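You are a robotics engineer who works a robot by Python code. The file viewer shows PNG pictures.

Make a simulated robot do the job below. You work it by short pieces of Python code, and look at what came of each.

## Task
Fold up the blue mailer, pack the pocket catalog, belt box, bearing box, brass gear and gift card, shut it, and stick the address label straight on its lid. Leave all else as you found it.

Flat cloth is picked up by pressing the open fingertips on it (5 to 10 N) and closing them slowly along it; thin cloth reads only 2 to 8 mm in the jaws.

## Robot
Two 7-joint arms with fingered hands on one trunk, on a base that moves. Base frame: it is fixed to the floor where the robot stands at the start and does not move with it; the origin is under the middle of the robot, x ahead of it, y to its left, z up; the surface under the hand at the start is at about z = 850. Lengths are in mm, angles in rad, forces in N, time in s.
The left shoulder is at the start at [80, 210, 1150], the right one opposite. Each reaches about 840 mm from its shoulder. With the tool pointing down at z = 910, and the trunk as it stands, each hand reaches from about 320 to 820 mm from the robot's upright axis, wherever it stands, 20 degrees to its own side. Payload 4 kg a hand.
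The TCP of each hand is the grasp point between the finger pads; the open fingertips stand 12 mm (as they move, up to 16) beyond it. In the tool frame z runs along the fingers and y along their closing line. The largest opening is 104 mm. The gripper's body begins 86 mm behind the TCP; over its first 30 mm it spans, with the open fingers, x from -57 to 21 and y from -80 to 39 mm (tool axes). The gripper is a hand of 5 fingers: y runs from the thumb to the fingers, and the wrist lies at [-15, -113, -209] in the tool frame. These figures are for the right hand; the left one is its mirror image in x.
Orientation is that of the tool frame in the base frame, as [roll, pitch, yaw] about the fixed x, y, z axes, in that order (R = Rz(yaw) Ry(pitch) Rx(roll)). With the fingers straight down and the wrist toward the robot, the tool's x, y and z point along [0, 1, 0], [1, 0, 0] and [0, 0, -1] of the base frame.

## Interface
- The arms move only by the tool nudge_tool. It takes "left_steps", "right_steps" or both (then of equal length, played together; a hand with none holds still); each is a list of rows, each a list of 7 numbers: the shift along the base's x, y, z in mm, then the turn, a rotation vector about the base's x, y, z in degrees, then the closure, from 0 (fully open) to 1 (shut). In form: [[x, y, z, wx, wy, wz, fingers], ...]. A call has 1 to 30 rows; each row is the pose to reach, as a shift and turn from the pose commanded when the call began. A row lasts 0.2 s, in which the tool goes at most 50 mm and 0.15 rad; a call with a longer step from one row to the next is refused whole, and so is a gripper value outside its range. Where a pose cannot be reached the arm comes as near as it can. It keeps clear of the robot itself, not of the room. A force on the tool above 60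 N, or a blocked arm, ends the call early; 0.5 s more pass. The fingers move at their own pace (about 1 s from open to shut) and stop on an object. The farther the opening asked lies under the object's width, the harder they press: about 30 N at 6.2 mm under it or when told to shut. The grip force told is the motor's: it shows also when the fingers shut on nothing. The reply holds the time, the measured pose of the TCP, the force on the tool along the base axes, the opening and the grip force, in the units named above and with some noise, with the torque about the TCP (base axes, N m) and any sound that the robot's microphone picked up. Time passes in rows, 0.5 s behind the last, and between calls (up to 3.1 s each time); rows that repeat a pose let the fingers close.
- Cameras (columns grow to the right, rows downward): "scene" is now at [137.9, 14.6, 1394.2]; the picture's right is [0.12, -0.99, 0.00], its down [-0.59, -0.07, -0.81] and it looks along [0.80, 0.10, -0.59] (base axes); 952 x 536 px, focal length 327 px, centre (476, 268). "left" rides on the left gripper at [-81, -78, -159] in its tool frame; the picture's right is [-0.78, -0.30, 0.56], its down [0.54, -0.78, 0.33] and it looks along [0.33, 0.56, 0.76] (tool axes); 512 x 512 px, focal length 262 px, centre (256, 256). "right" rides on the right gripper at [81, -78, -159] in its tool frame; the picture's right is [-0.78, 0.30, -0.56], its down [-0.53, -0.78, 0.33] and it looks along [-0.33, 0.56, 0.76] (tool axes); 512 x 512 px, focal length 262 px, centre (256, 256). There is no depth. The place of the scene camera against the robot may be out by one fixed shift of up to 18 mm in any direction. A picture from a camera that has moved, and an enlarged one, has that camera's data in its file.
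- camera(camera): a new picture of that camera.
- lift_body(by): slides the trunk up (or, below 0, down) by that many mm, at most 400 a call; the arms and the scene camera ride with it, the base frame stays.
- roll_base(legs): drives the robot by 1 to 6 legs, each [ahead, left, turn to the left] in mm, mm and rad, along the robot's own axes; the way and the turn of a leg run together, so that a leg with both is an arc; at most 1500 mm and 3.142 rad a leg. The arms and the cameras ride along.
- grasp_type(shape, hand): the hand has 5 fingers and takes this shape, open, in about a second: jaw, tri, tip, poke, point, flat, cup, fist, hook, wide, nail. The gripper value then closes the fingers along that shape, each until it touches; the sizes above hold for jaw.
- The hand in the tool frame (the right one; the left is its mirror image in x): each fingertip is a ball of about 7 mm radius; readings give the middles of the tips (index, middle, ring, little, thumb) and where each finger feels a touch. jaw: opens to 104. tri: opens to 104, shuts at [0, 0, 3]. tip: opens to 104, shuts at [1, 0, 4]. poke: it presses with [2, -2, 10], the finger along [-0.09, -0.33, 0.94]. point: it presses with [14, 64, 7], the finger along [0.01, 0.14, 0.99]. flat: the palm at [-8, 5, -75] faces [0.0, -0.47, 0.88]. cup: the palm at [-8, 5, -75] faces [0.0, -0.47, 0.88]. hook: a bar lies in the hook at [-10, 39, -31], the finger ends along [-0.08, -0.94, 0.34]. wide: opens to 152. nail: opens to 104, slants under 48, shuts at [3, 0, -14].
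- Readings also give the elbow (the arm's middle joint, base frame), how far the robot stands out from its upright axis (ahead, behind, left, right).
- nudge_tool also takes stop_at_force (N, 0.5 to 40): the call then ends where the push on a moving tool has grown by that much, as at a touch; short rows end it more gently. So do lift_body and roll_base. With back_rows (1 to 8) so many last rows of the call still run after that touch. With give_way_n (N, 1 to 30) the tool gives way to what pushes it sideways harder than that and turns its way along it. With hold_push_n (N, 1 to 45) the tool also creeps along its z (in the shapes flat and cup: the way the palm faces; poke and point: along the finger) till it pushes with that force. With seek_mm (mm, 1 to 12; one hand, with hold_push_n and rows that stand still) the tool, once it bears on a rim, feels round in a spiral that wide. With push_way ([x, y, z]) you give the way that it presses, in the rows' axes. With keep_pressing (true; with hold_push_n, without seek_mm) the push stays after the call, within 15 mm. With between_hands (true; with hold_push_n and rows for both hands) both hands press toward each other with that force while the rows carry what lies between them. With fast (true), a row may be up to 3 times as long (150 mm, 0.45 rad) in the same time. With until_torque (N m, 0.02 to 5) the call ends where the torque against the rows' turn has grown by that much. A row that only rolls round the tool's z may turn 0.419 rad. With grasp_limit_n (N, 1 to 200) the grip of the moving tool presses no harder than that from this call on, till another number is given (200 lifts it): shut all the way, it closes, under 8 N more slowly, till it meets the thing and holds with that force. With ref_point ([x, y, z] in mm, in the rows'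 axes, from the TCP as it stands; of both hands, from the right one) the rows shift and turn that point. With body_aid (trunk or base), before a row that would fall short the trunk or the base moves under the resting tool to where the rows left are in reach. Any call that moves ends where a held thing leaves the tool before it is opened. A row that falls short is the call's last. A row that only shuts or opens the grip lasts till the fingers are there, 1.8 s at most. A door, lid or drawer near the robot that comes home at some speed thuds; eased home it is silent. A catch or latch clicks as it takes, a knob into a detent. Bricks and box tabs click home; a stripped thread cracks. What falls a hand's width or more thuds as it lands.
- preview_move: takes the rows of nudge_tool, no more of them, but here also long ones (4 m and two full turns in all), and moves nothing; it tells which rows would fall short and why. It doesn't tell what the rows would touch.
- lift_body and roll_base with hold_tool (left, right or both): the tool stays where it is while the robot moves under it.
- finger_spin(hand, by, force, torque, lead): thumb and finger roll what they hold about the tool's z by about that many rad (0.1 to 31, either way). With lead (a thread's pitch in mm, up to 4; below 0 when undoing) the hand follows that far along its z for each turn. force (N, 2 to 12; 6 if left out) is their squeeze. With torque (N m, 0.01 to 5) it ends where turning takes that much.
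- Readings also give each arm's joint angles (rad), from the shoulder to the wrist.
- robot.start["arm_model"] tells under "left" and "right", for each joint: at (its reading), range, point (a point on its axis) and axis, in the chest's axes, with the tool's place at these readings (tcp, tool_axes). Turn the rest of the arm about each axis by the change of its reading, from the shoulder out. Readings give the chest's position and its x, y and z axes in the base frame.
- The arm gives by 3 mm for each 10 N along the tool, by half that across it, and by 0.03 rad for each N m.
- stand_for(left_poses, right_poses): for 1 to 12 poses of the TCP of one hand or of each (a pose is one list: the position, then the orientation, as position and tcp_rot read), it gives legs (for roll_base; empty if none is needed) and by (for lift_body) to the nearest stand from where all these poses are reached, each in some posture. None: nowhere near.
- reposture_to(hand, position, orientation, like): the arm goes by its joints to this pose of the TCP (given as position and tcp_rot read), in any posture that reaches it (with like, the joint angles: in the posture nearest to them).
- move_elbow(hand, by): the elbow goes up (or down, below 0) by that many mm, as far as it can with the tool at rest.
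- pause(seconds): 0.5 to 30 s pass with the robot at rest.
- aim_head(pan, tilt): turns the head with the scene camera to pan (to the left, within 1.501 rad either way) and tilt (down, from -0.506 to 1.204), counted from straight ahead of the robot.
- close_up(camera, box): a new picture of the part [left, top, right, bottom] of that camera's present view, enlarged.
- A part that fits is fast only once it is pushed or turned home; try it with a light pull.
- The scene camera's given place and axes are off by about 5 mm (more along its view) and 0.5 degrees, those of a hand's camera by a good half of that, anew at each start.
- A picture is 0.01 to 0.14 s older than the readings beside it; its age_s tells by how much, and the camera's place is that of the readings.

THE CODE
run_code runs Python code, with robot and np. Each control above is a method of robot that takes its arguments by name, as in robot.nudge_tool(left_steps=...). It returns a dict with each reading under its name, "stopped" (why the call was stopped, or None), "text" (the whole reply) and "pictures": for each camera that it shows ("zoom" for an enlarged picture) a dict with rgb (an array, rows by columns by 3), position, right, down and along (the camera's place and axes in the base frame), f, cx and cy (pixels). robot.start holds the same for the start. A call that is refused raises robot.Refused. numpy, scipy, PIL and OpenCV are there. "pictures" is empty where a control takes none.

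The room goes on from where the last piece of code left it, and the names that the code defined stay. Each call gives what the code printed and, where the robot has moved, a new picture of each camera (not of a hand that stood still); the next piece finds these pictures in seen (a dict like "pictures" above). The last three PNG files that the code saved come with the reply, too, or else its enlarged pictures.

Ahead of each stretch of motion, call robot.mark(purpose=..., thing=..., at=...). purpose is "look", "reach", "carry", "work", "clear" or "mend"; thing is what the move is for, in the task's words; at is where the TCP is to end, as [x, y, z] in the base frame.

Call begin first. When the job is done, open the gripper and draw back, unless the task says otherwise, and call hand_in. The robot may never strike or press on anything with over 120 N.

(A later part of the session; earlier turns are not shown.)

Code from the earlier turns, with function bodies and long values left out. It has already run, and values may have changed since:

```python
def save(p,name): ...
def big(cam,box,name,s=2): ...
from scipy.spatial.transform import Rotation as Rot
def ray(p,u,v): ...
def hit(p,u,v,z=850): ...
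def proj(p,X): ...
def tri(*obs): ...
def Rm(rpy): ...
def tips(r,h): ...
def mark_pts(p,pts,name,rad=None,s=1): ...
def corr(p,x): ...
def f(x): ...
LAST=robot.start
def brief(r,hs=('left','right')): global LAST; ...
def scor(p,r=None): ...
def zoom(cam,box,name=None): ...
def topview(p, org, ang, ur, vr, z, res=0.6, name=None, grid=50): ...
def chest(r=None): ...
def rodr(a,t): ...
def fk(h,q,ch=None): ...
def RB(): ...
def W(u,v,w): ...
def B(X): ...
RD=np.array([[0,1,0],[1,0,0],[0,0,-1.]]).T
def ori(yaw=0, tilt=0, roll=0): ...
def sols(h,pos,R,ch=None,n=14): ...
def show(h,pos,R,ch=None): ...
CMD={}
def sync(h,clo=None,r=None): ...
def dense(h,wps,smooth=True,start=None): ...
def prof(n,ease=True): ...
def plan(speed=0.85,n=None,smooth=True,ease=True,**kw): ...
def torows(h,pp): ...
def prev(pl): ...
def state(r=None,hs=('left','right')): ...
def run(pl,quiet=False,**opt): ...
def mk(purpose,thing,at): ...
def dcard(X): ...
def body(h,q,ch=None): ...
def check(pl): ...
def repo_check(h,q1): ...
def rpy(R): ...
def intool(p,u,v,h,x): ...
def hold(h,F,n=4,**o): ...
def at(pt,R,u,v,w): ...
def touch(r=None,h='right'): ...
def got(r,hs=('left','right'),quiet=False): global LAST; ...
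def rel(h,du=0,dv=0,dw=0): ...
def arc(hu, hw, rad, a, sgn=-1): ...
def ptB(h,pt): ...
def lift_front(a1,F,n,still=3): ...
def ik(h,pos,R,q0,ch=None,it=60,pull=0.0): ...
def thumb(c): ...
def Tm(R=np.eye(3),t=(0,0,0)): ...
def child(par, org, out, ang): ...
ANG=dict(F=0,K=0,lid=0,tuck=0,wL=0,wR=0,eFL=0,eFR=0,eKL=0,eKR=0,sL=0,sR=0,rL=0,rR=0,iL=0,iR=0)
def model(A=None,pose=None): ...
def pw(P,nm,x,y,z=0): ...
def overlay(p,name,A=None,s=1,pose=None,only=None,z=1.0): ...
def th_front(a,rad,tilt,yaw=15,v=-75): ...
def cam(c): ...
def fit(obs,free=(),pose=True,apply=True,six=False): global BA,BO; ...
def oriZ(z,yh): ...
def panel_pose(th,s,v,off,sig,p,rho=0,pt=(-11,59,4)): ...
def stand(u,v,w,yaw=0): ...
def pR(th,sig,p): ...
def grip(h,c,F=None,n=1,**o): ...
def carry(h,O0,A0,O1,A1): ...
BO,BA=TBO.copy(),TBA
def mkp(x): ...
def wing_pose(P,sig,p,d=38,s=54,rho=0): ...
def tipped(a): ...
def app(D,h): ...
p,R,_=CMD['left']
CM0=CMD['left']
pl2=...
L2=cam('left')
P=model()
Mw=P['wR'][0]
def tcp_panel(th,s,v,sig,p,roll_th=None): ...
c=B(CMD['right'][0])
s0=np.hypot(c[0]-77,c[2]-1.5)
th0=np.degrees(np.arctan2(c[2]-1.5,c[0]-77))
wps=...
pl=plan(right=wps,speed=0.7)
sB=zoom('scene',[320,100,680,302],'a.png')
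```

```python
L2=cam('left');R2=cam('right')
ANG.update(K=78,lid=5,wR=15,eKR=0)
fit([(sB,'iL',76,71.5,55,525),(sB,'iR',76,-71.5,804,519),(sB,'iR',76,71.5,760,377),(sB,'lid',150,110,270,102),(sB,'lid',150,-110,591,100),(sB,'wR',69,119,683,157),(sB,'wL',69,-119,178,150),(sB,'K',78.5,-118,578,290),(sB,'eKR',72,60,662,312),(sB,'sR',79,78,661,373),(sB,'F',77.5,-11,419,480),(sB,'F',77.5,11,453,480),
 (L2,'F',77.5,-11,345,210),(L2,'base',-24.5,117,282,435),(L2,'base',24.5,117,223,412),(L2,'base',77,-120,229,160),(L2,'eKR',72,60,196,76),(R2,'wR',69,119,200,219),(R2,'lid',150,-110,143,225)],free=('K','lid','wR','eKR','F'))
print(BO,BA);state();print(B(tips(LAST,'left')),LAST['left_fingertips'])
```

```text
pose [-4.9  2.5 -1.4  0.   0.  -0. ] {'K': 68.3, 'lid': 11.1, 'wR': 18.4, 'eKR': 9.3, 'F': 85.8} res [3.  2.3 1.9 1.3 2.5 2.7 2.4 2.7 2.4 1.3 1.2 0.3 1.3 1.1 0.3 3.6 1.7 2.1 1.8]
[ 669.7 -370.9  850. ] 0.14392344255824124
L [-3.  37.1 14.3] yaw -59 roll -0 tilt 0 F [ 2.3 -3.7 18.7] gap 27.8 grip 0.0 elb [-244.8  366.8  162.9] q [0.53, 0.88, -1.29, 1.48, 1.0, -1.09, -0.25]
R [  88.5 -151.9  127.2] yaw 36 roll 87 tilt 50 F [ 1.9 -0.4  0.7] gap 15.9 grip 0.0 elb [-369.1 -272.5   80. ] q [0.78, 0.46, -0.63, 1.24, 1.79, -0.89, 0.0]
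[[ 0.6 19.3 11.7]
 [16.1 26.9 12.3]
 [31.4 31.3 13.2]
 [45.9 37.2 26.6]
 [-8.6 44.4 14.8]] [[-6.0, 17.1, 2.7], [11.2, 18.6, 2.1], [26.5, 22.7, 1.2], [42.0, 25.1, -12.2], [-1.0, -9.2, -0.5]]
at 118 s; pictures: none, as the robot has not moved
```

```python
def unpress(h):
    F=LAST[h+'_wrist_force'][2]; R=Rm(LAST[h+'_tcp_rot'])
    CMD[h]=(np.array(LAST[h+'_position'])+F*(np.array([0,0,-0.57])-0.2*R[:,1]),R@Rot.from_euler('x',F*0.07,degrees=True).as_matrix(),CMD[h][2])
print(Rot.from_matrix(RB().T@ori(0,0)@Rot.from_euler('x',2,degrees=True).as_matrix()@RD.T).as_euler('ZXY',degrees=True))
c=B(CMD['right'][0]);s0=np.hypot(c[0]-77,c[2]-1.5);print(c,s0)
wps=[(*tcp_panel(th,s,c[1],sg,p,rt),0.86) for th,s,sg,p,rt in ((65,s0,3,15,75),(44,s0+1,10,15,58))]
mk('work','blue mailer',wps[-1][0])
r=run(plan(right=wps,speed=0.8),quiet=True)
unpress('left')
pl=plan(left=[(W(-3,40,35),ori(-59,0),0.7),(W(0,150,50),ori(-52,-1),0.7),(W(-10,240,40),ori(-45,-2),0.5),(W(-10,245,19),ori(-45,-2),0.45)],speed=0.8);check(pl)
mk('reach','blue mailer',W(-10,245,16))
r=run(pl)
r=hold('left',24,n=5,keep_pressing=True)
sB=zoom('scene',[320,100,680,302],'a.png')
```

```text
[-0.  0.  2.]
[  89.9 -153.3  125.2] 124.40358048308262
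left 9 rows; card 77 table 72 margin 0.68 err 0.0 q [1.04, 0.77, -1.19, 1.58, 1.03, -1.3, -0.51] elb [-345.1  421.3  137.9]
t 123.5 stopped:  {}
L [ -8.  241.4  19.8] yaw -45 roll -0 tilt -2 F [-0.1 -0.3  0. ] gap 55.7 grip 0.1 elb [-340.9  438.3  149.3] q [1.07, 0.82, -1.28, 1.6, 1.08, -1.25, -0.47]
R [ 168.8 -153.    90.4] yaw -108 roll 56 tilt -90 F [ 0.1 -0.5 -0.8] gap 14.7 grip 0.0 elb [-300.4 -311.8  127.6] q [0.65, 0.74, -0.76, 0.97, 1.61, -0.81, 0.79]
  touch right [[180.5, -152.2, 93.5], None, None, None, None]
  !! left off by [ 2.  -3.6  0.8]
t 125.0 stopped:  {'left_mean force': [-0.82, 0.63, 15.07], 'left_still pressing with': 24, 'right_mean force': [0.43, -0.04, -0.24]}
L [ -6.6 239.8  14.7] yaw -45 roll 0 tilt 0 F [-2.   1.2 26.5] gap 55.3 grip 0.2 elb [-350.5  432.9  143.9] q [1.09, 0.79, -1.28, 1.59, 1.08, -1.22, -0.51]
R [ 166.3 -152.7   90.8] yaw -108 roll 56 tilt -90 F [ 0.6 -0.2 -0.1] gap 14.6 grip 0.1 elb [-297.3 -309.1  127.8] q [0.65, 0.74, -0.76, 0.96, 1.61, -0.81, 0.79]
  touch left [[11.2, 207.4, 3.2], [23.3, 221.6, 3.0], None, None, [-38.0, 267.3, 4.2]]
  touch right [[178.8, -153.0, 93.2], None, None, None, None]
at 125 s; pictures: scene, right, left, a.png
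```

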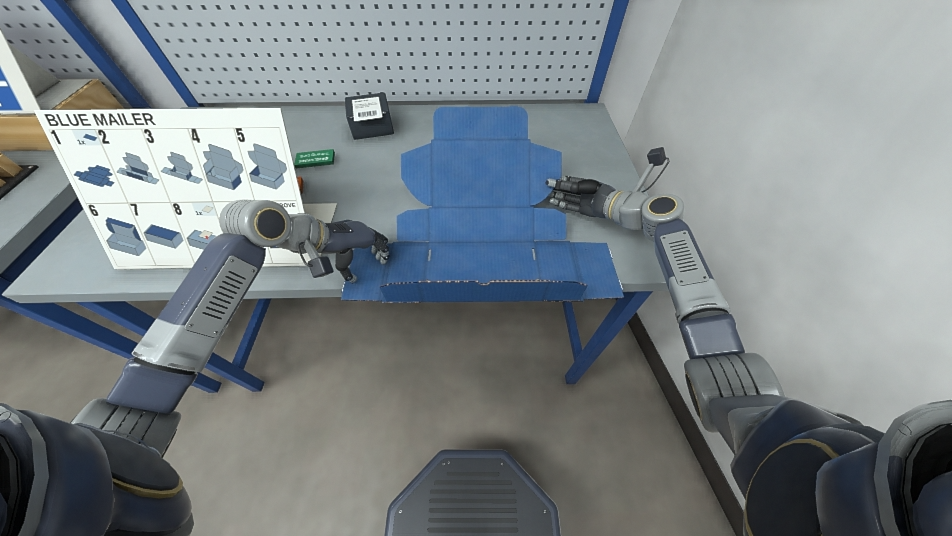

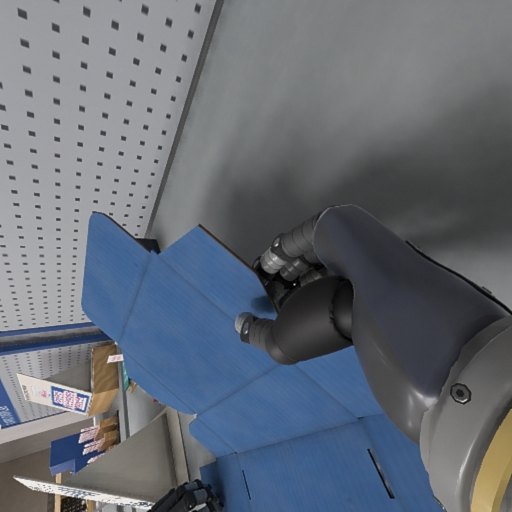

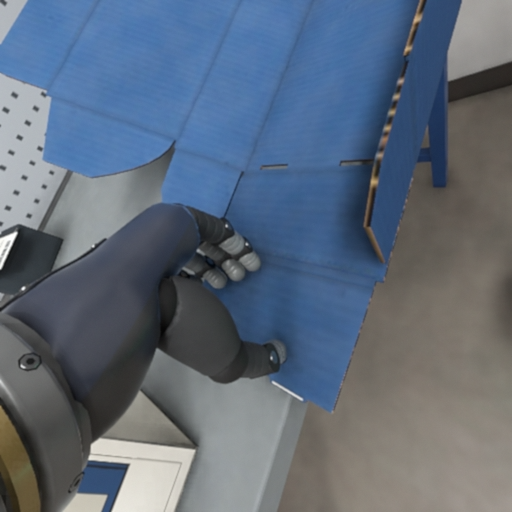

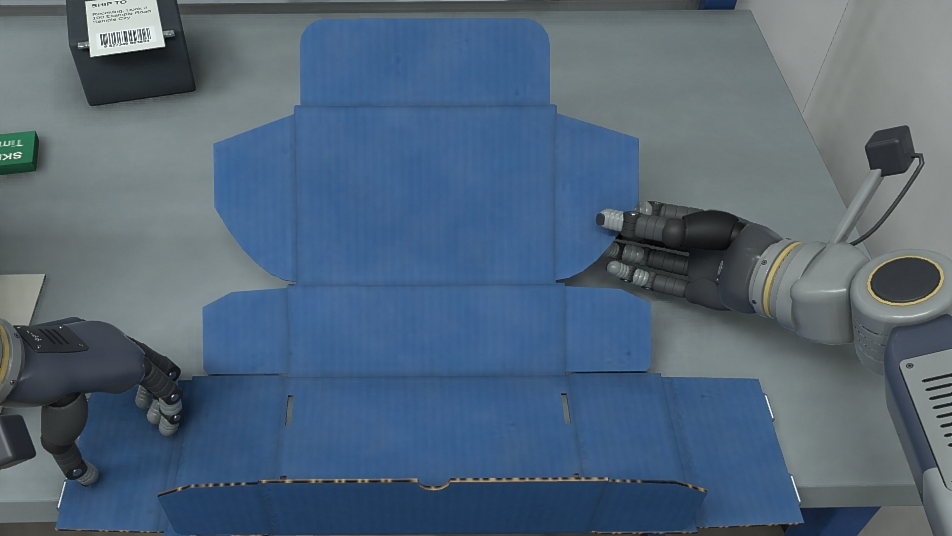

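```python
c=B(CMD['right'][0])
tab=((65,125,0,15,72),(88,124,-12,15,90),(110,123,-27,15,106),(130,123,-40,15,120),(147,123,-50,15,132))
wps=[(*tcp_panel(th,s,-151,sg,p,rt),0.88) for th,s,sg,p,rt in tab]
for pos,R,_ in wps:
    T=lambda *x:B(pos+R@np.array(x))
    print('tcp',B(pos),'thumb',T(0,-16,3),'IP',T(0,-24,-22),'MP',T(0,-38,-55),'base',T(-5,-35,-85),'cam',T(81,-78,-159),'wr',T(-15,-113,-209))
pl=plan(right=wps,speed=0.7);check(pl);prev(pl)
```

```text
tcp [ 129.8 -151.   114.8] thumb [ 115.9 -144.   119.3] IP [ 102.4 -166.   123.7] MP [  81.4 -194.3  130.5] base [  75.2 -224.   127.3] cam [  44.1 -284.4  227.8] wr [ -30.1 -323.6  151. ]
tcp [  81.3 -151.   125.4] thumb [  66.6 -144.1  124. ] IP [  52.5 -165.7  128.6] MP [  30.4 -193.3  134.4] base [  25.5 -223.5  135.7] cam [ -35.2 -264.6  232.4] wr [ -81.9 -323.   146.6]
tcp [  34.9 -151.   117.1] thumb [  21.7 -144.7  110. ] IP [   5.3 -164.4  115.7] MP [ -19.5 -189.6  121.9] base [ -26.6 -218.4  129.3] cam [-113.6 -233.1  212.6] wr [-139.9 -311.6  134.6]
tcp [  -2.1 -151.    95.7] thumb [ -12.5 -145.6   84.5] IP [ -31.9 -162.5   89.7] MP [ -60.1 -184.2   94.4] base [ -72.  -210.2  105.2] cam [-176.8 -201.1  165.5] wr [-193.2 -292.9  100.2]
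tcp [ -26.2 -151.    68.5] thumb [ -33.5 -146.5   54.7] IP [ -55.3 -160.7   57.7] MP [ -86.2 -178.8   59. ] base [-102.9 -201.8   70.3] cam [-215.9 -174.7  105.2] wr [-229.5 -273.5   50.4]
right 16 rows; card 545 table -18 margin 0.91 err 0.0 q [0.57, -0.16, -0.15, 1.61, 1.87, -0.9, -1.37] elb [-501.8 -146.5   66.6]
every row is in reach
right fingertips at the last pose, as now bent (base frame): [[673.0, -517.0, 934.0], [682.0, -529.0, 925.0], [688.0, -542.0, 919.0], [690.0, -562.0, 919.0], [658.0, -520.0, 908.0]]
at 125 s; pictures: scene
```

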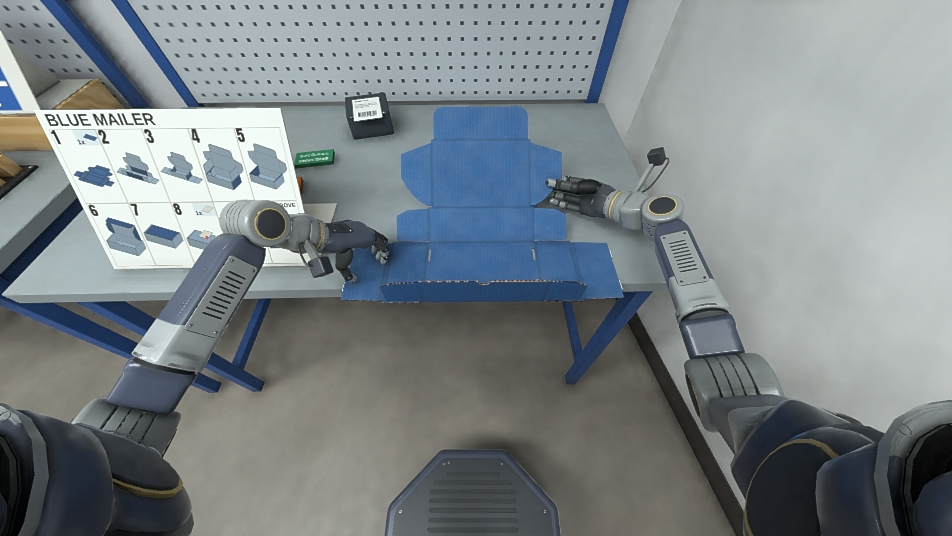

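```python
tab=((47,119,-143,5,14,58),(62,117,-138,-8,12,68),(85,116,-137,-18,10,87),(105,116,-137,-26,10,103),(124,116,-137,-33,8,117),(139,116,-137,-38,6,127))
wps=[(*tcp_panel(th,s,v,sg,p,rt),0.9) for th,s,v,sg,p,rt in tab]
for pos,R,_ in wps[-3:]:
    T=lambda *x:B(pos+R@np.array(x))
    print('tcp',B(pos),'thumb',T(0,-14,3),'IP',T(0,-22,-22),'MP',T(0,-36,-55),'base',T(-5,-35,-85),'little',T(-43,14,-12),'wr',T(-15,-113,-209))
pl=plan(right=wps,speed=0.7);check(pl);prev(pl)
mk('work','blue mailer',wps[-1][0])
r=run(pl)
sB=zoom('scene',[320,100,680,302],'a.png')
```

```text
tcp [  47.  -137.   113.5] thumb [  34.6 -132.2  108.3] IP [  20.4 -153.   115.4] MP [  -1.6 -180.1  123.9] base [  -7.6 -209.   131.3] little [  65.7 -168.7   84.6] wr [-112.1 -310.9  146.7]
tcp [  12.1 -137.    97.7] thumb [   1.4 -132.9   89.2] IP [ -14.6 -152.7   95.5] MP [ -38.7 -178.5  102. ] base [ -47.  -206.2  111.3] little [  36.  -172.    77.8] wr [-155.1 -305.6  115.3]
tcp [ -10.5 -137.    77.6] thumb [ -19.8 -133.5   67.2] IP [ -37.1 -152.4   72.7] MP [ -62.6 -177.1   77.6] base [ -73.  -203.8   87.9] little [  15.  -174.    64.8] wr [-183.3 -300.7   83.8]
right 15 rows; card 541 table 16 margin 0.91 err 0.0 q [0.55, 0.02, -0.14, 1.56, 1.62, -1.04, -0.9] elb [-456.4 -176.8   59.1]
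every row is in reach
right fingertips at the last pose, as now bent (base frame): [[688.0, -500.0, 942.0], [696.0, -509.0, 931.0], [704.0, -520.0, 922.0], [711.0, -539.0, 920.0], [668.0, -505.0, 919.0]]
t 127.4 stopped: stopped in row 10 (right hand): the held thing left the tool; the commanded pose is now the measured one {'left_still pressing with': 24}
L [ -7.8 239.3  15.3] yaw -45 roll 0 tilt 0 F [-4.4 -0.1 23.1] gap 61.9 grip 0.0 elb [-346.8  433.   143.7] q [1.09, 0.79, -1.28, 1.6, 1.07, -1.22, -0.51]
R [  82.5 -135.5  119.6] yaw -3 roll 71 tilt 8 F [ 1.9  0.8 -0.6] gap 9.4 grip 0.1 elb [-355.6 -305.5   95.9] q [0.87, 0.56, -0.83, 1.37, 1.5, -0.88, 0.22]
  touch left [[16.7, 201.2, 4.7], [22.8, 219.9, 3.3], None, None, [-42.0, 267.2, 4.3]]
  touch right [[92.0, -130.5, 125.5], None, None, None, None]
at 127 s; pictures: scene, right, left, a.png
```

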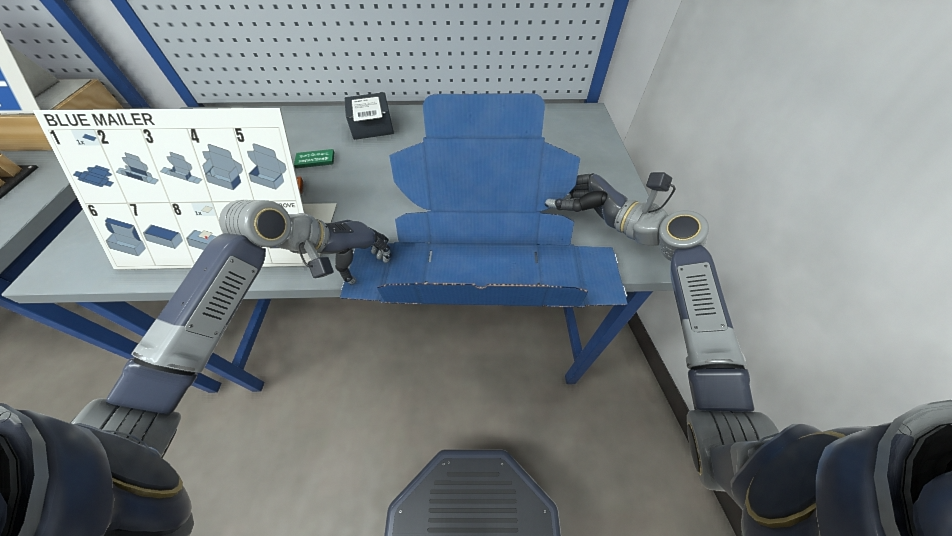

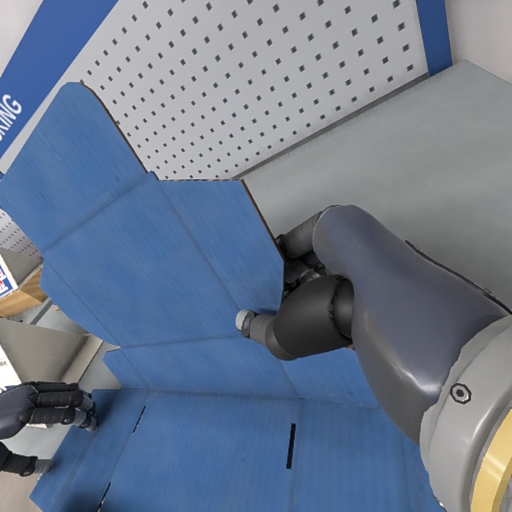

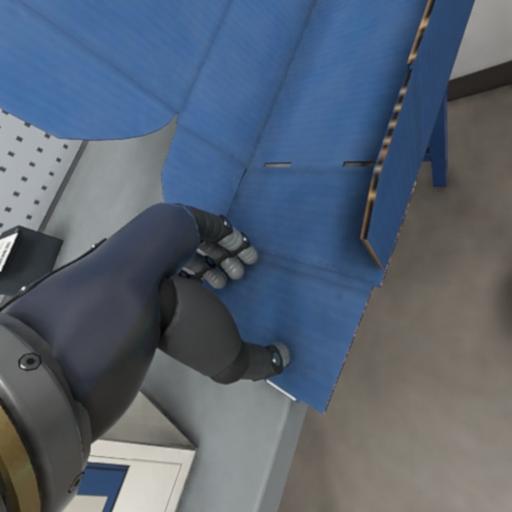

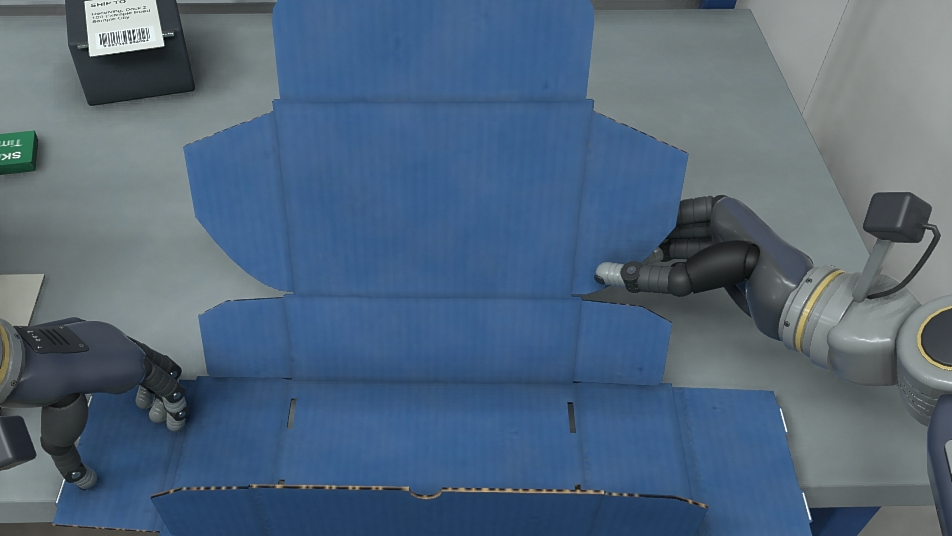

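```python
L2=cam('left');R2=cam('right')
ANG.update(K=75,lid=8,wR=12,eKR=8)
obs=[(sB,'iL',76,71.5,53,522),(sB,'iR',76,71.5,774,391),(sB,'lid',150,110,273,100),(sB,'lid',150,-110,594,100),(sB,'wR',69,119,688,153),(sB,'wL',69,-119,183,146),(sB,'K',78.5,-118,582,297),(sB,'K',78.5,118,285,293),(sB,'eKR',72,60,672,320),(sB,'sR',79,78,672,383),(sB,'sL',79,-78,197,376),(sB,'F',77.5,-11,409,486),(sB,'F',77.5,11,442,489),(sB,'eFR',72,-60,708,507),(sB,'eFL',72,60,151,496),
 (L2,'iL',76,71.5,324,411),(L2,'base',24.5,114.5,291,164),(L2,'base',-24.5,114.5,343,164),(L2,'eFL',72,60,364,238),(R2,'wR',69,119,243,180),(R2,'lid',150,-110,149,172),(R2,'base',56,-114.5,293,424),(R2,'base',24.5,-114.5,290,469)]
x=fit(obs,free=('K','lid','wR','eKR','F','sL'),six=True,apply=False)
P=model(dict(zip(('K','lid','wR','eKR','F','sL'),x[6:])),mkp(x))
for a,b in ((77,120),(77,-120),(-77,-120),(-77,120)): print(B(pw(P,'base',a,b)))
```

```text
pose [-13.6   0.3  -3.    3.8   0.1  -2. ] {'K': 64.2, 'lid': 11.1, 'wR': 10.7, 'eKR': 3.2, 'F': 88.5, 'sL': 3.3} res [3.1 1.3 1.6 0.9 1.3 0.7 1.2 0.8 0.2 1.8 0.6 1.7 1.1 1.7 1.  1.5 1.4 0.9 2.1 2.9 0.9 1.7 2.3]
[ 69.6 116.    1.1]
[  57.1 -123.5    9.6]
[ -96.7 -115.5    9.4]
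[-84.2 124.1   0.9]
at 127 s; pictures: none, as the robot has not moved
```

```python
sync('right')
r=grip('right',1.0,18)
hinge=pw(P,'base',77,-137)
ANG.update(dict(zip(('K','lid','wR','eKR','F'),x[6:11])))
BO=W(x[0],x[1],0);BA+=np.radians(x[2])
c=B(CMD['right'][0]);hb=B(hinge);s0=np.hypot(c[0]-hb[0],c[2]-hb[2]);print(c,hb,s0,np.degrees(np.arctan2(c[2]-hb[2],c[0]-hb[0])))
tab=((82,s0+1,-18,10,85),(95,s0-3,-22,10,95),(110,s0-4,-27,9,108),(124,s0-4,-33,8,119),(137,s0-4,-38,6,128))
wps=[(*tcp_panel(th,s,c[1],sg,p,rt),1.0) for th,s,sg,p,rt in tab]
pl=plan(right=wps,speed=0.7);check(pl);prev(pl)
mk('work','blue mailer',wps[-1][0])
r=run(pl)
sB=zoom('scene',[320,140,680,342],'a.png')
```

```text
t 128.3 stopped:  {'left_mean force': [0.36, -1.71, 22.21], 'left_still pressing with': 24, 'right_mean force': [1.26, 0.36, -0.25]}
L [ -6.3 238.6  13.1] yaw -45 roll 0 tilt 0 F [ 2.3 -3.1 23. ] gap 49.8 grip 0.1 elb [-348.4  432.9  144.3] q [1.09, 0.78, -1.28, 1.59, 1.07, -1.21, -0.5]
R [  82.3 -135.8  119.9] yaw -3 roll 71 tilt 7 F [0.6 0.  1.3] gap 2.7 grip 12.4 elb [-357.6 -303.6   97.7] q [0.88, 0.56, -0.83, 1.38, 1.5, -0.88, 0.22]
  touch left [[13.9, 203.6, 2.1], [22.3, 220.7, 2.0], None, None, [-28.6, 253.9, 2.4]]
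  touch right [[89.9, -131.3, 126.2], [83.3, -135.1, 111.7], None, None, [83.6, -134.8, 117.9]]
[ 103.  -130.6  119.6] [  77.  -136.9   10.2] 112.485619031177 76.62439631655032
right 9 rows; card 534 table 10 margin 0.92 err 0.0 q [0.63, -0.07, -0.22, 1.64, 1.63, -0.99, -0.95] elb [-454.6 -184.2   60. ]
every row is in reach
right fingertips at the last pose, as now bent (base frame): [[673.0, -496.0, 937.0], [677.0, -506.0, 923.0], [684.0, -517.0, 913.0], [689.0, -537.0, 910.0], [663.0, -500.0, 924.0]]
t 130.7 stopped:  {'left_still pressing with': 24}
L [ -7.3 237.4  15.5] yaw -42 roll 1 tilt 0 F [ 4.5 -2.9 24.2] gap 54.4 grip 0.1 elb [-357.   413.2  144.8] q [1.08, 0.79, -1.28, 1.59, 1.06, -1.21, -0.5]
R [  -7.4 -132.1   87.2] yaw 39 roll 39 tilt 59 F [-7.1 -0.1 17.6] gap 2.0 grip 18.1 elb [-445.8 -159.6   63.2] q [1.2, -0.12, -0.72, 1.66, 1.59, -1.07, -0.94]
  touch left [[11.1, 207.1, 4.1], [26.5, 217.4, 3.9], None, None, [-37.1, 259.7, 3.9]]
  touch right [[-2.2, -123.8, 97.2], [3.6, -135.4, 81.0], None, None, [-6.9, -128.8, 95.8]]
  !! right off by [-5.  -1.5 11.7]
at 131 s; pictures: scene, right, left, a.png
```

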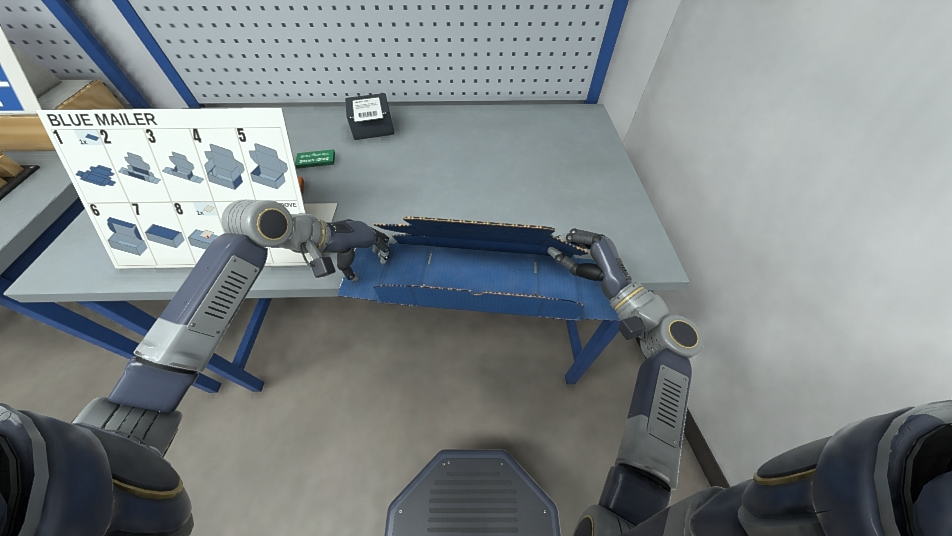

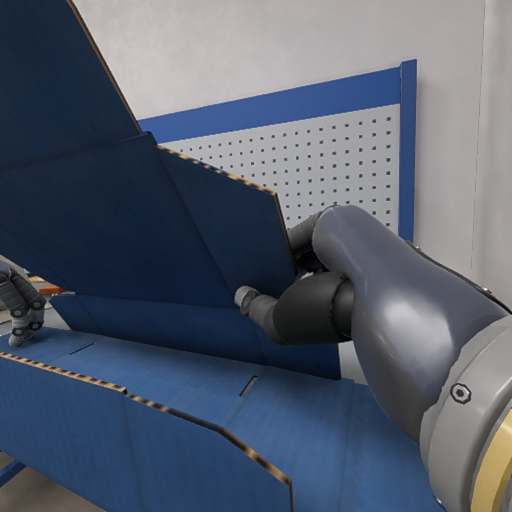

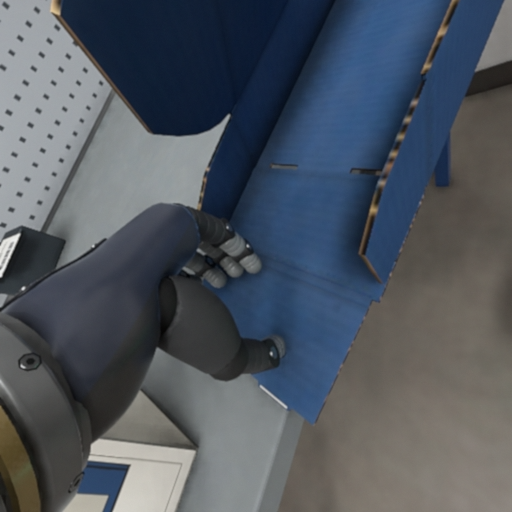

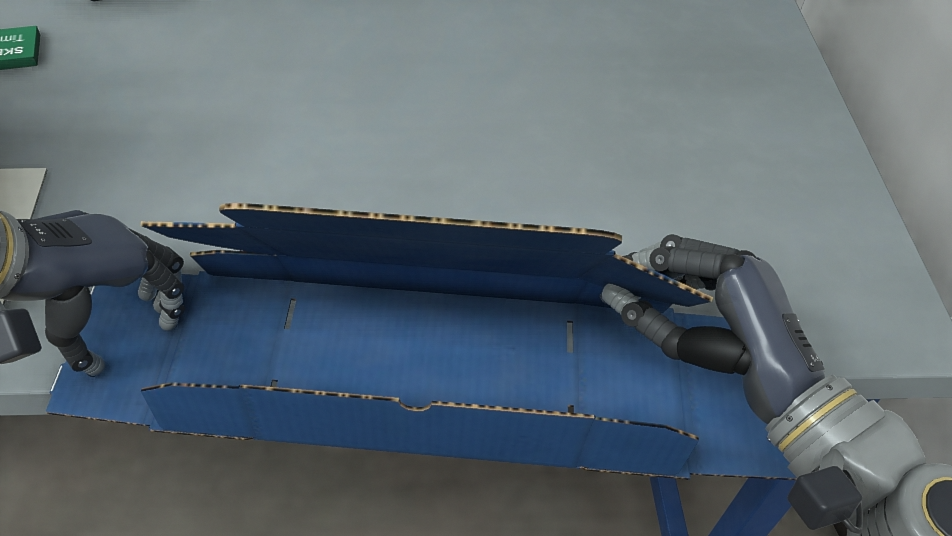

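```python
L2=cam('left');R2=cam('right')
ANG.update(K=115,lid=8,wR=12,eKR=3,F=88)
obs=[(sB,'iL',76,71.5,48,412),(sB,'wL',69,-119,141,224),(sB,'wR',69,119,713,297),(sB,'eKL',72,-60,190,254),(sB,'sL',79,78,150,430),(sB,'F',77.5,-11,398,398),(sB,'F',77.5,11,432,402),(sB,'eFR',72,-60,699,437),(sB,'eFL',72,60,141,389),(sB,'base',56,114.5,293,299),(sB,'base',56,-114.5,570,321),(sB,'base',24.5,-114.5,571,352),
 (L2,'iL',76,71.5,314,423),(L2,'base',24.5,114.5,298,167),(L2,'base',-24.5,114.5,351,171),(L2,'eFL',72,60,362,251),(L2,'wL',69,-119,55,10),(L2,'wL',69,-66,150,133),(R2,'wR',69,119,276,194),(R2,'lid',150,-110,150,133),(R2,'base',56,-114.5,255,377),(R2,'base',24.5,-114.5,243,396),(R2,'eFR',72,-60,290,482)]
x=fit(obs,free=('K','lid','wR','F','wL'),six=False)
overlay(R2,'a.png',s=2);overlay(L2,'b.png',s=2);state();print(B(CMD['right'][0]))
```

```text
pose [-13.2   4.5  -3.6   0.   -0.    0. ] {'K': 114.8, 'lid': 10.1, 'wR': 15.3, 'F': 87.1, 'wL': -0.9} res [3.3 1.7 2.9 0.3 0.5 2.1 1.3 2.2 0.5 1.  2.  2.1 0.7 1.3 1.3 1.5 2.  0.9 1.2 1.  3.6 1.5 3.2]
L [ -8.9 232.8  15.5] yaw -39 roll 1 tilt 0 F [ 4.6 -2.6 24.2] gap 54.4 grip 0.1 elb [-369.   386.1  144.8] q [1.08, 0.79, -1.28, 1.59, 1.06, -1.21, -0.5]
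R [  14.5 -135.9   87.2] yaw 43 roll 39 tilt 59 F [-7.1 -0.6 17.6] gap 2.0 grip 18.1 elb [-421.2 -191.2   63.2] q [1.2, -0.12, -0.72, 1.66, 1.59, -1.07, -0.94]
[  19.4 -134.1   75.5]
at 131 s; pictures: a.png, b.png
```

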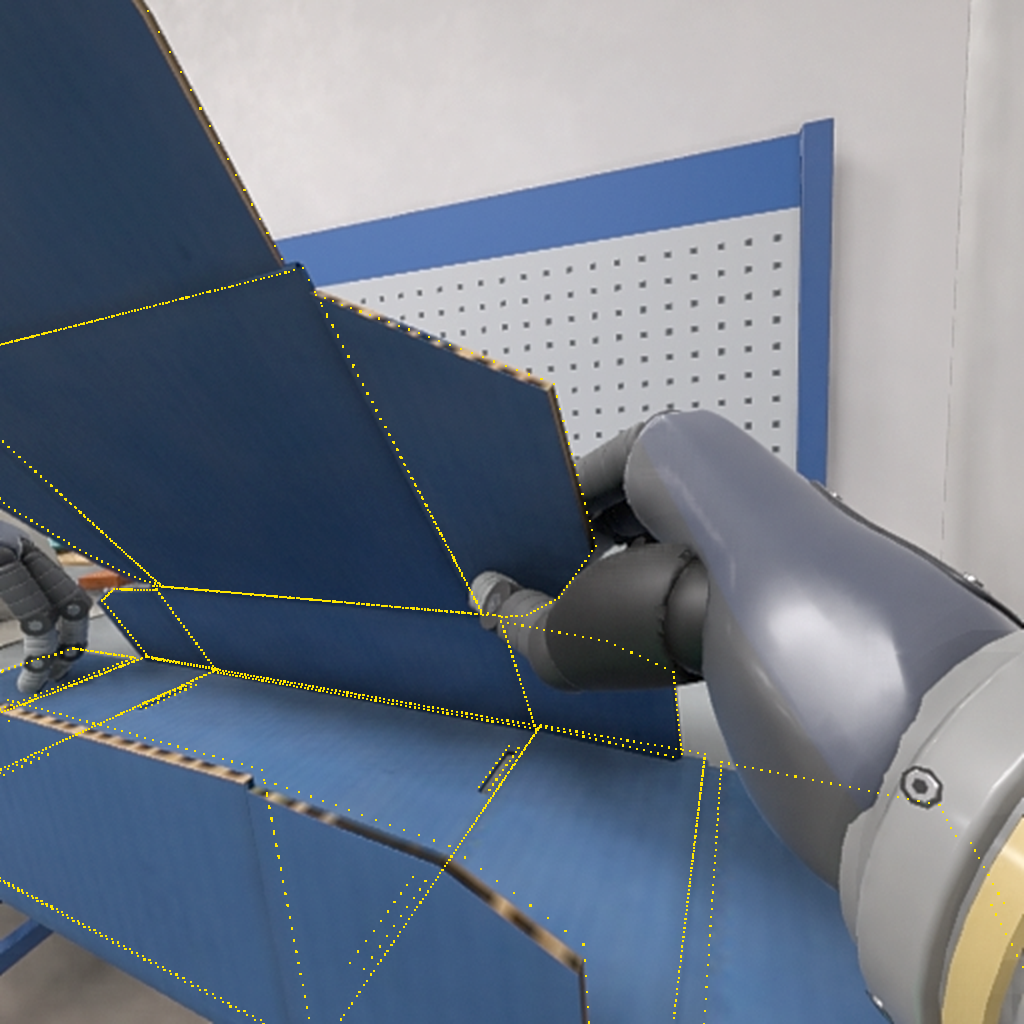

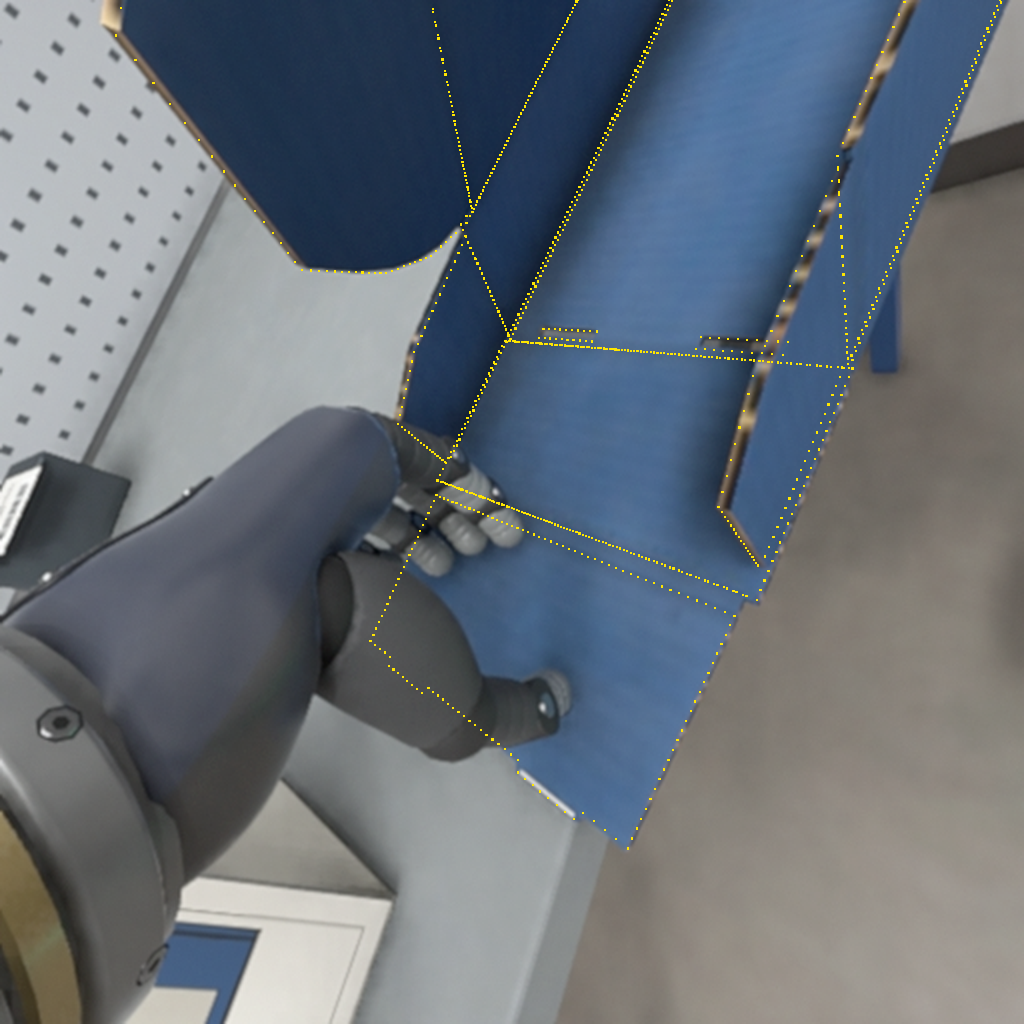

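```python
c=B(CMD['right'][0]);Rn=CMD['right'][1]
def onarc(th,s,v): return W(77+s*np.cos(np.radians(th)),v,1.5+s*np.sin(np.radians(th)))
Rv=lambda a:Rot.from_rotvec(-RB()[:,1]*np.radians(a)).as_matrix()
wps=[(onarc(131,103,c[1]-1),Rv(1)@Rn),(onarc(139.5,105,c[1]-1),Rv(4)@Rn)]
pl=plan(right=wps,n=5);pl['right']+=[pl['right'][-1]]*2;prev(pl)
mk('work','blue mailer',wps[-1][0])
r=run(pl)
L2=cam('left');R2=cam('right')
overlay(R2,'a.png',dict(K=130),s=2);overlay(L2,'b.png',dict(K=130),s=2)
```

```text
every row is in reach
right fingertips at the last pose, as now bent (base frame): [[651.0, -496.0, 934.0], [660.0, -507.0, 919.0], [662.0, -519.0, 907.0], [667.0, -538.0, 905.0], [640.0, -500.0, 926.0]]
t 132.6 stopped:  {'left_mean force': [3.04, -2.63, 24.91], 'left_still pressing with': 24, 'right_mean force': [-1.2, 0.62, 6.69]}
L [ -7.3 233.   14. ] yaw -39 roll 0 tilt -0 F [ 2.7 -3.7 24.6] gap 55.0 grip 0.0 elb [-365.7  387.8  139.1] q [1.08, 0.8, -1.28, 1.59, 1.07, -1.22, -0.49]
R [  -4.9 -135.4   75.1] yaw 44 roll 36 tilt 62 F [-1.   1.2  5.6] gap 2.5 grip 18.4 elb [-428.8 -164.    68.8] q [1.27, -0.21, -0.68, 1.66, 1.61, -1.19, -1.08]
  touch left [[17.6, 201.7, 2.5], [22.7, 221.1, 3.1], None, None, [-39.0, 253.1, 2.3]]
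  touch right [[-1.4, -126.9, 84.8], [7.6, -137.3, 71.4], None, None, [-5.4, -132.2, 83.1]]
  !! right off by [-2.1 -0.4  5.4]
at 133 s; pictures: scene, right, a.png, b.png
```

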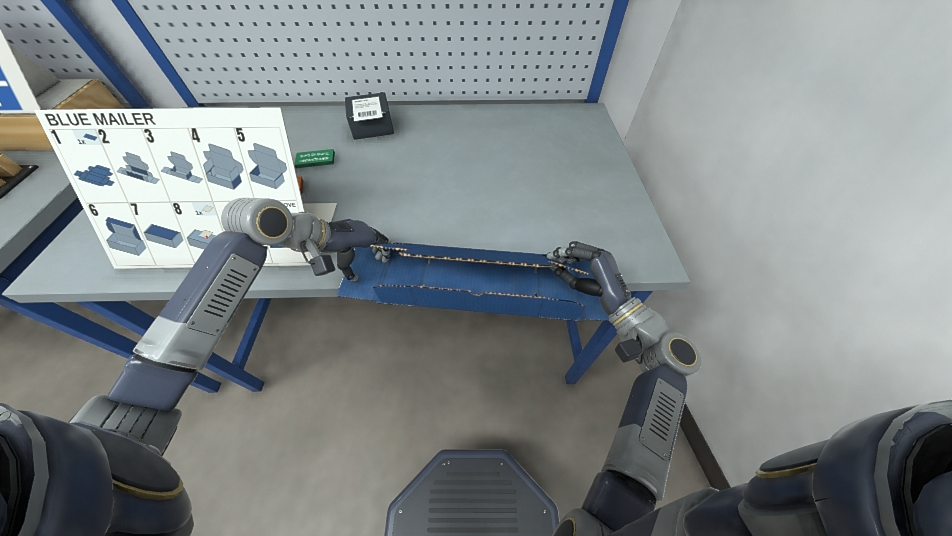

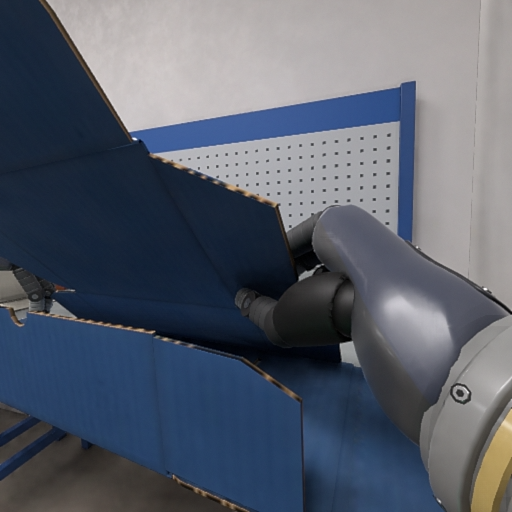

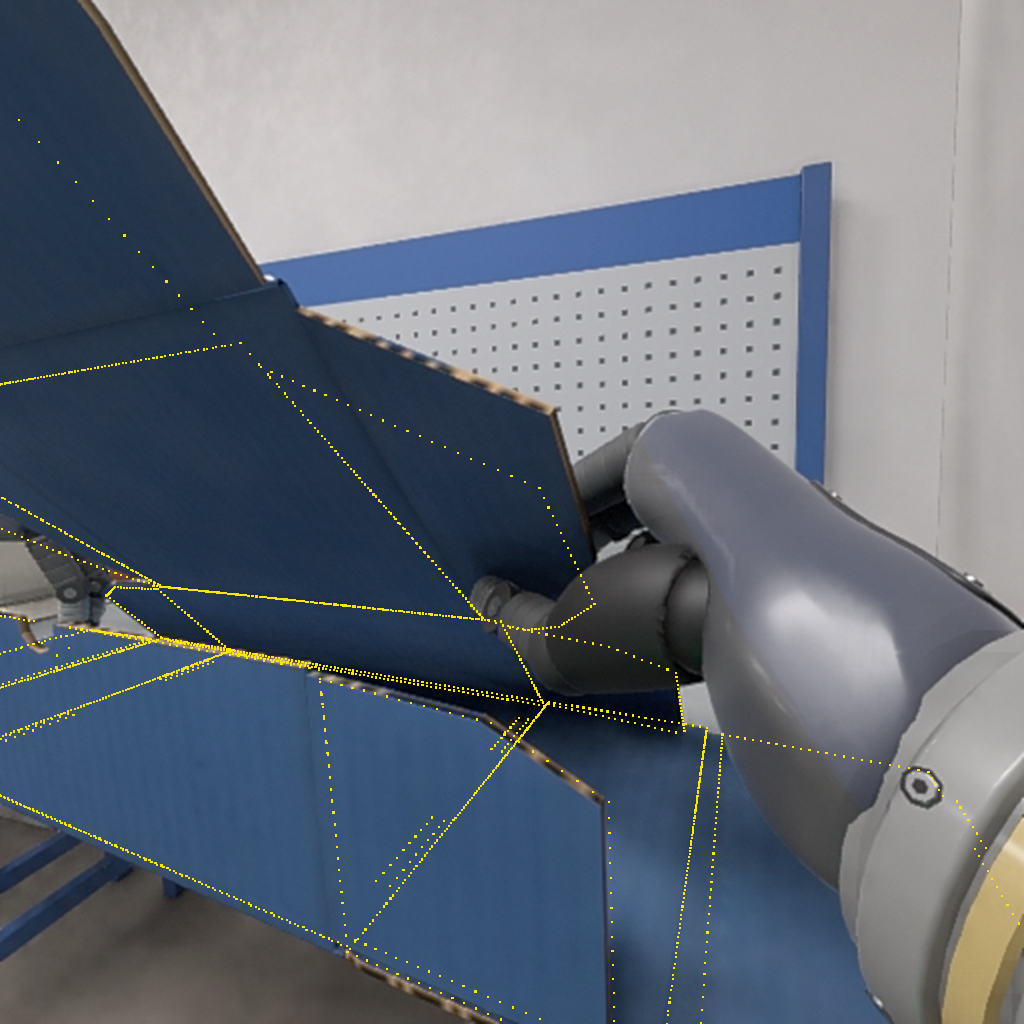

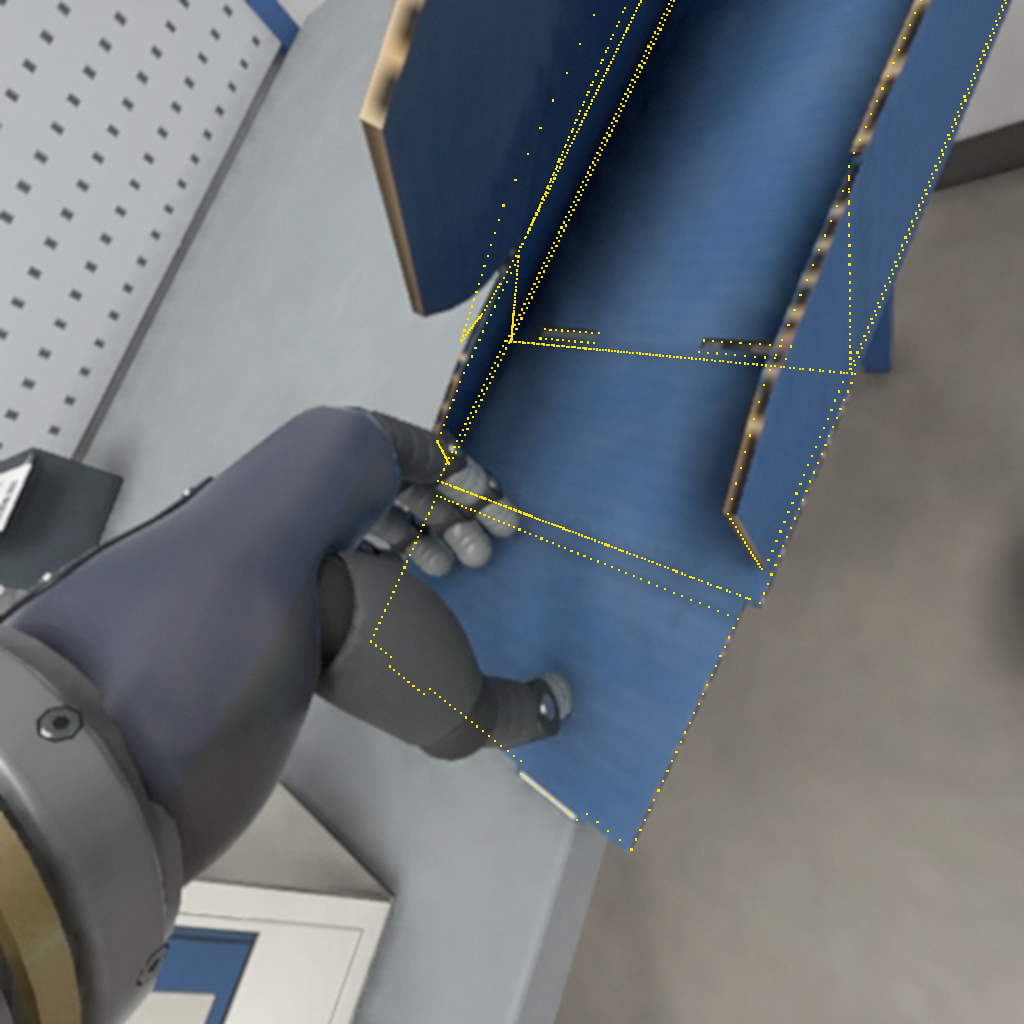

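```python
ANG.update(K=129,lid=2)
obs=[(L2,'K',78.5,118,258,126),(L2,'wL',69,-119,188,61),(L2,'wL',69,-66,213,157),(R2,'wR',69,119,278,205),(R2,'lid',150,-110,140,141.5),(L2,'eKL',47,-72,231.5,174)]
x=fit(obs,free=('K','lid','wR','wL'),pose=False)
```

```text
pose [-0. -0. -0.  0. -0.  0.] {'K': 128.6, 'lid': 3.9, 'wR': 13.7, 'wL': -0.4} res [1.4 1.8 1.9 1.1 3.1 8.5]
at 133 s; pictures: none, as the robot has not moved
```

```python
c=B(CMD['right'][0]);Rn=CMD['right'][1]
r=run(plan(right=[(onarc(142,105,c[1]),Rv(1)@Rn)],n=2),quiet=True)
wps=[(onarc(125,107,c[1]),Rv(-10)@Rn),(onarc(108,109,c[1]),Rv(-22)@Rn),(onarc(92,110,c[1]),Rv(-34)@Rn)]
mk('work','blue mailer',wps[-1][0])
r=run(plan(right=wps,n=7))
p,R,_=CMD['right']
mk('clear','blue mailer',p-RB()[:,1]*80)
pl={'right':[(p,R,0.8),(p,R,0.65)]+[(p-RB()[:,1]*d,R,0.65) for d in (10,30,55,75,85)]}
r=run(pl)
L2=cam('left');R2=cam('right')
overlay(R2,'a.png',dict(K=89,lid=0,wR=0),s=2);overlay(L2,'b.png',dict(K=89,lid=0,wR=0),s=2)
```

```text
!! right off by [-2.3 -0.5  5.9]
t 135.4 stopped:  {'left_still pressing with': 24}
L [ -7.3 234.5  14.3] yaw -39 roll 0 tilt 0 F [-1.2 -1.3 24.7] gap 55.6 grip 0.0 elb [-371.6  386.8  141.9] q [1.09, 0.79, -1.28, 1.6, 1.07, -1.22, -0.5]
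R [  72.4 -133.9  113.4] yaw 13 roll 53 tilt 19 F [0.1 2.1 0.7] gap 2.3 grip 17.8 elb [-341.3 -320.9   75.7] q [1.03, 0.38, -0.88, 1.69, 1.14, -0.98, 0.19]
  touch left [[15.3, 204.9, 2.4], [24.6, 219.0, 2.6], None, None, [-40.7, 256.9, 2.1]]
  touch right [[80.6, -126.4, 118.4], [77.5, -136.5, 103.1], None, None, [77.8, -130.2, 119.5]]
t 139.2 stopped:  {'left_still pressing with': 24}
L [ -8.8 234.   14.3] yaw -39 roll 0 tilt 0 F [-2.9 -0.2 23.7] gap 60.5 grip 0.0 elb [-370.3  387.3  143.5] q [1.09, 0.79, -1.28, 1.59, 1.08, -1.22, -0.51]
R [  74.7 -222.9  112.1] yaw 13 roll 53 tilt 19 F [-1.   0.5  0.6] gap 36.8 grip 0.0 elb [-342.7 -341.9   82.7] q [1.14, 0.46, -0.77, 1.57, 1.33, -1.13, 0.01]
  touch left [[14.8, 200.9, 2.6], [23.8, 217.3, 3.0], None, None, [-44.2, 259.4, 2.3]]
at 139 s; pictures: scene, right, left, a.png, b.png
```

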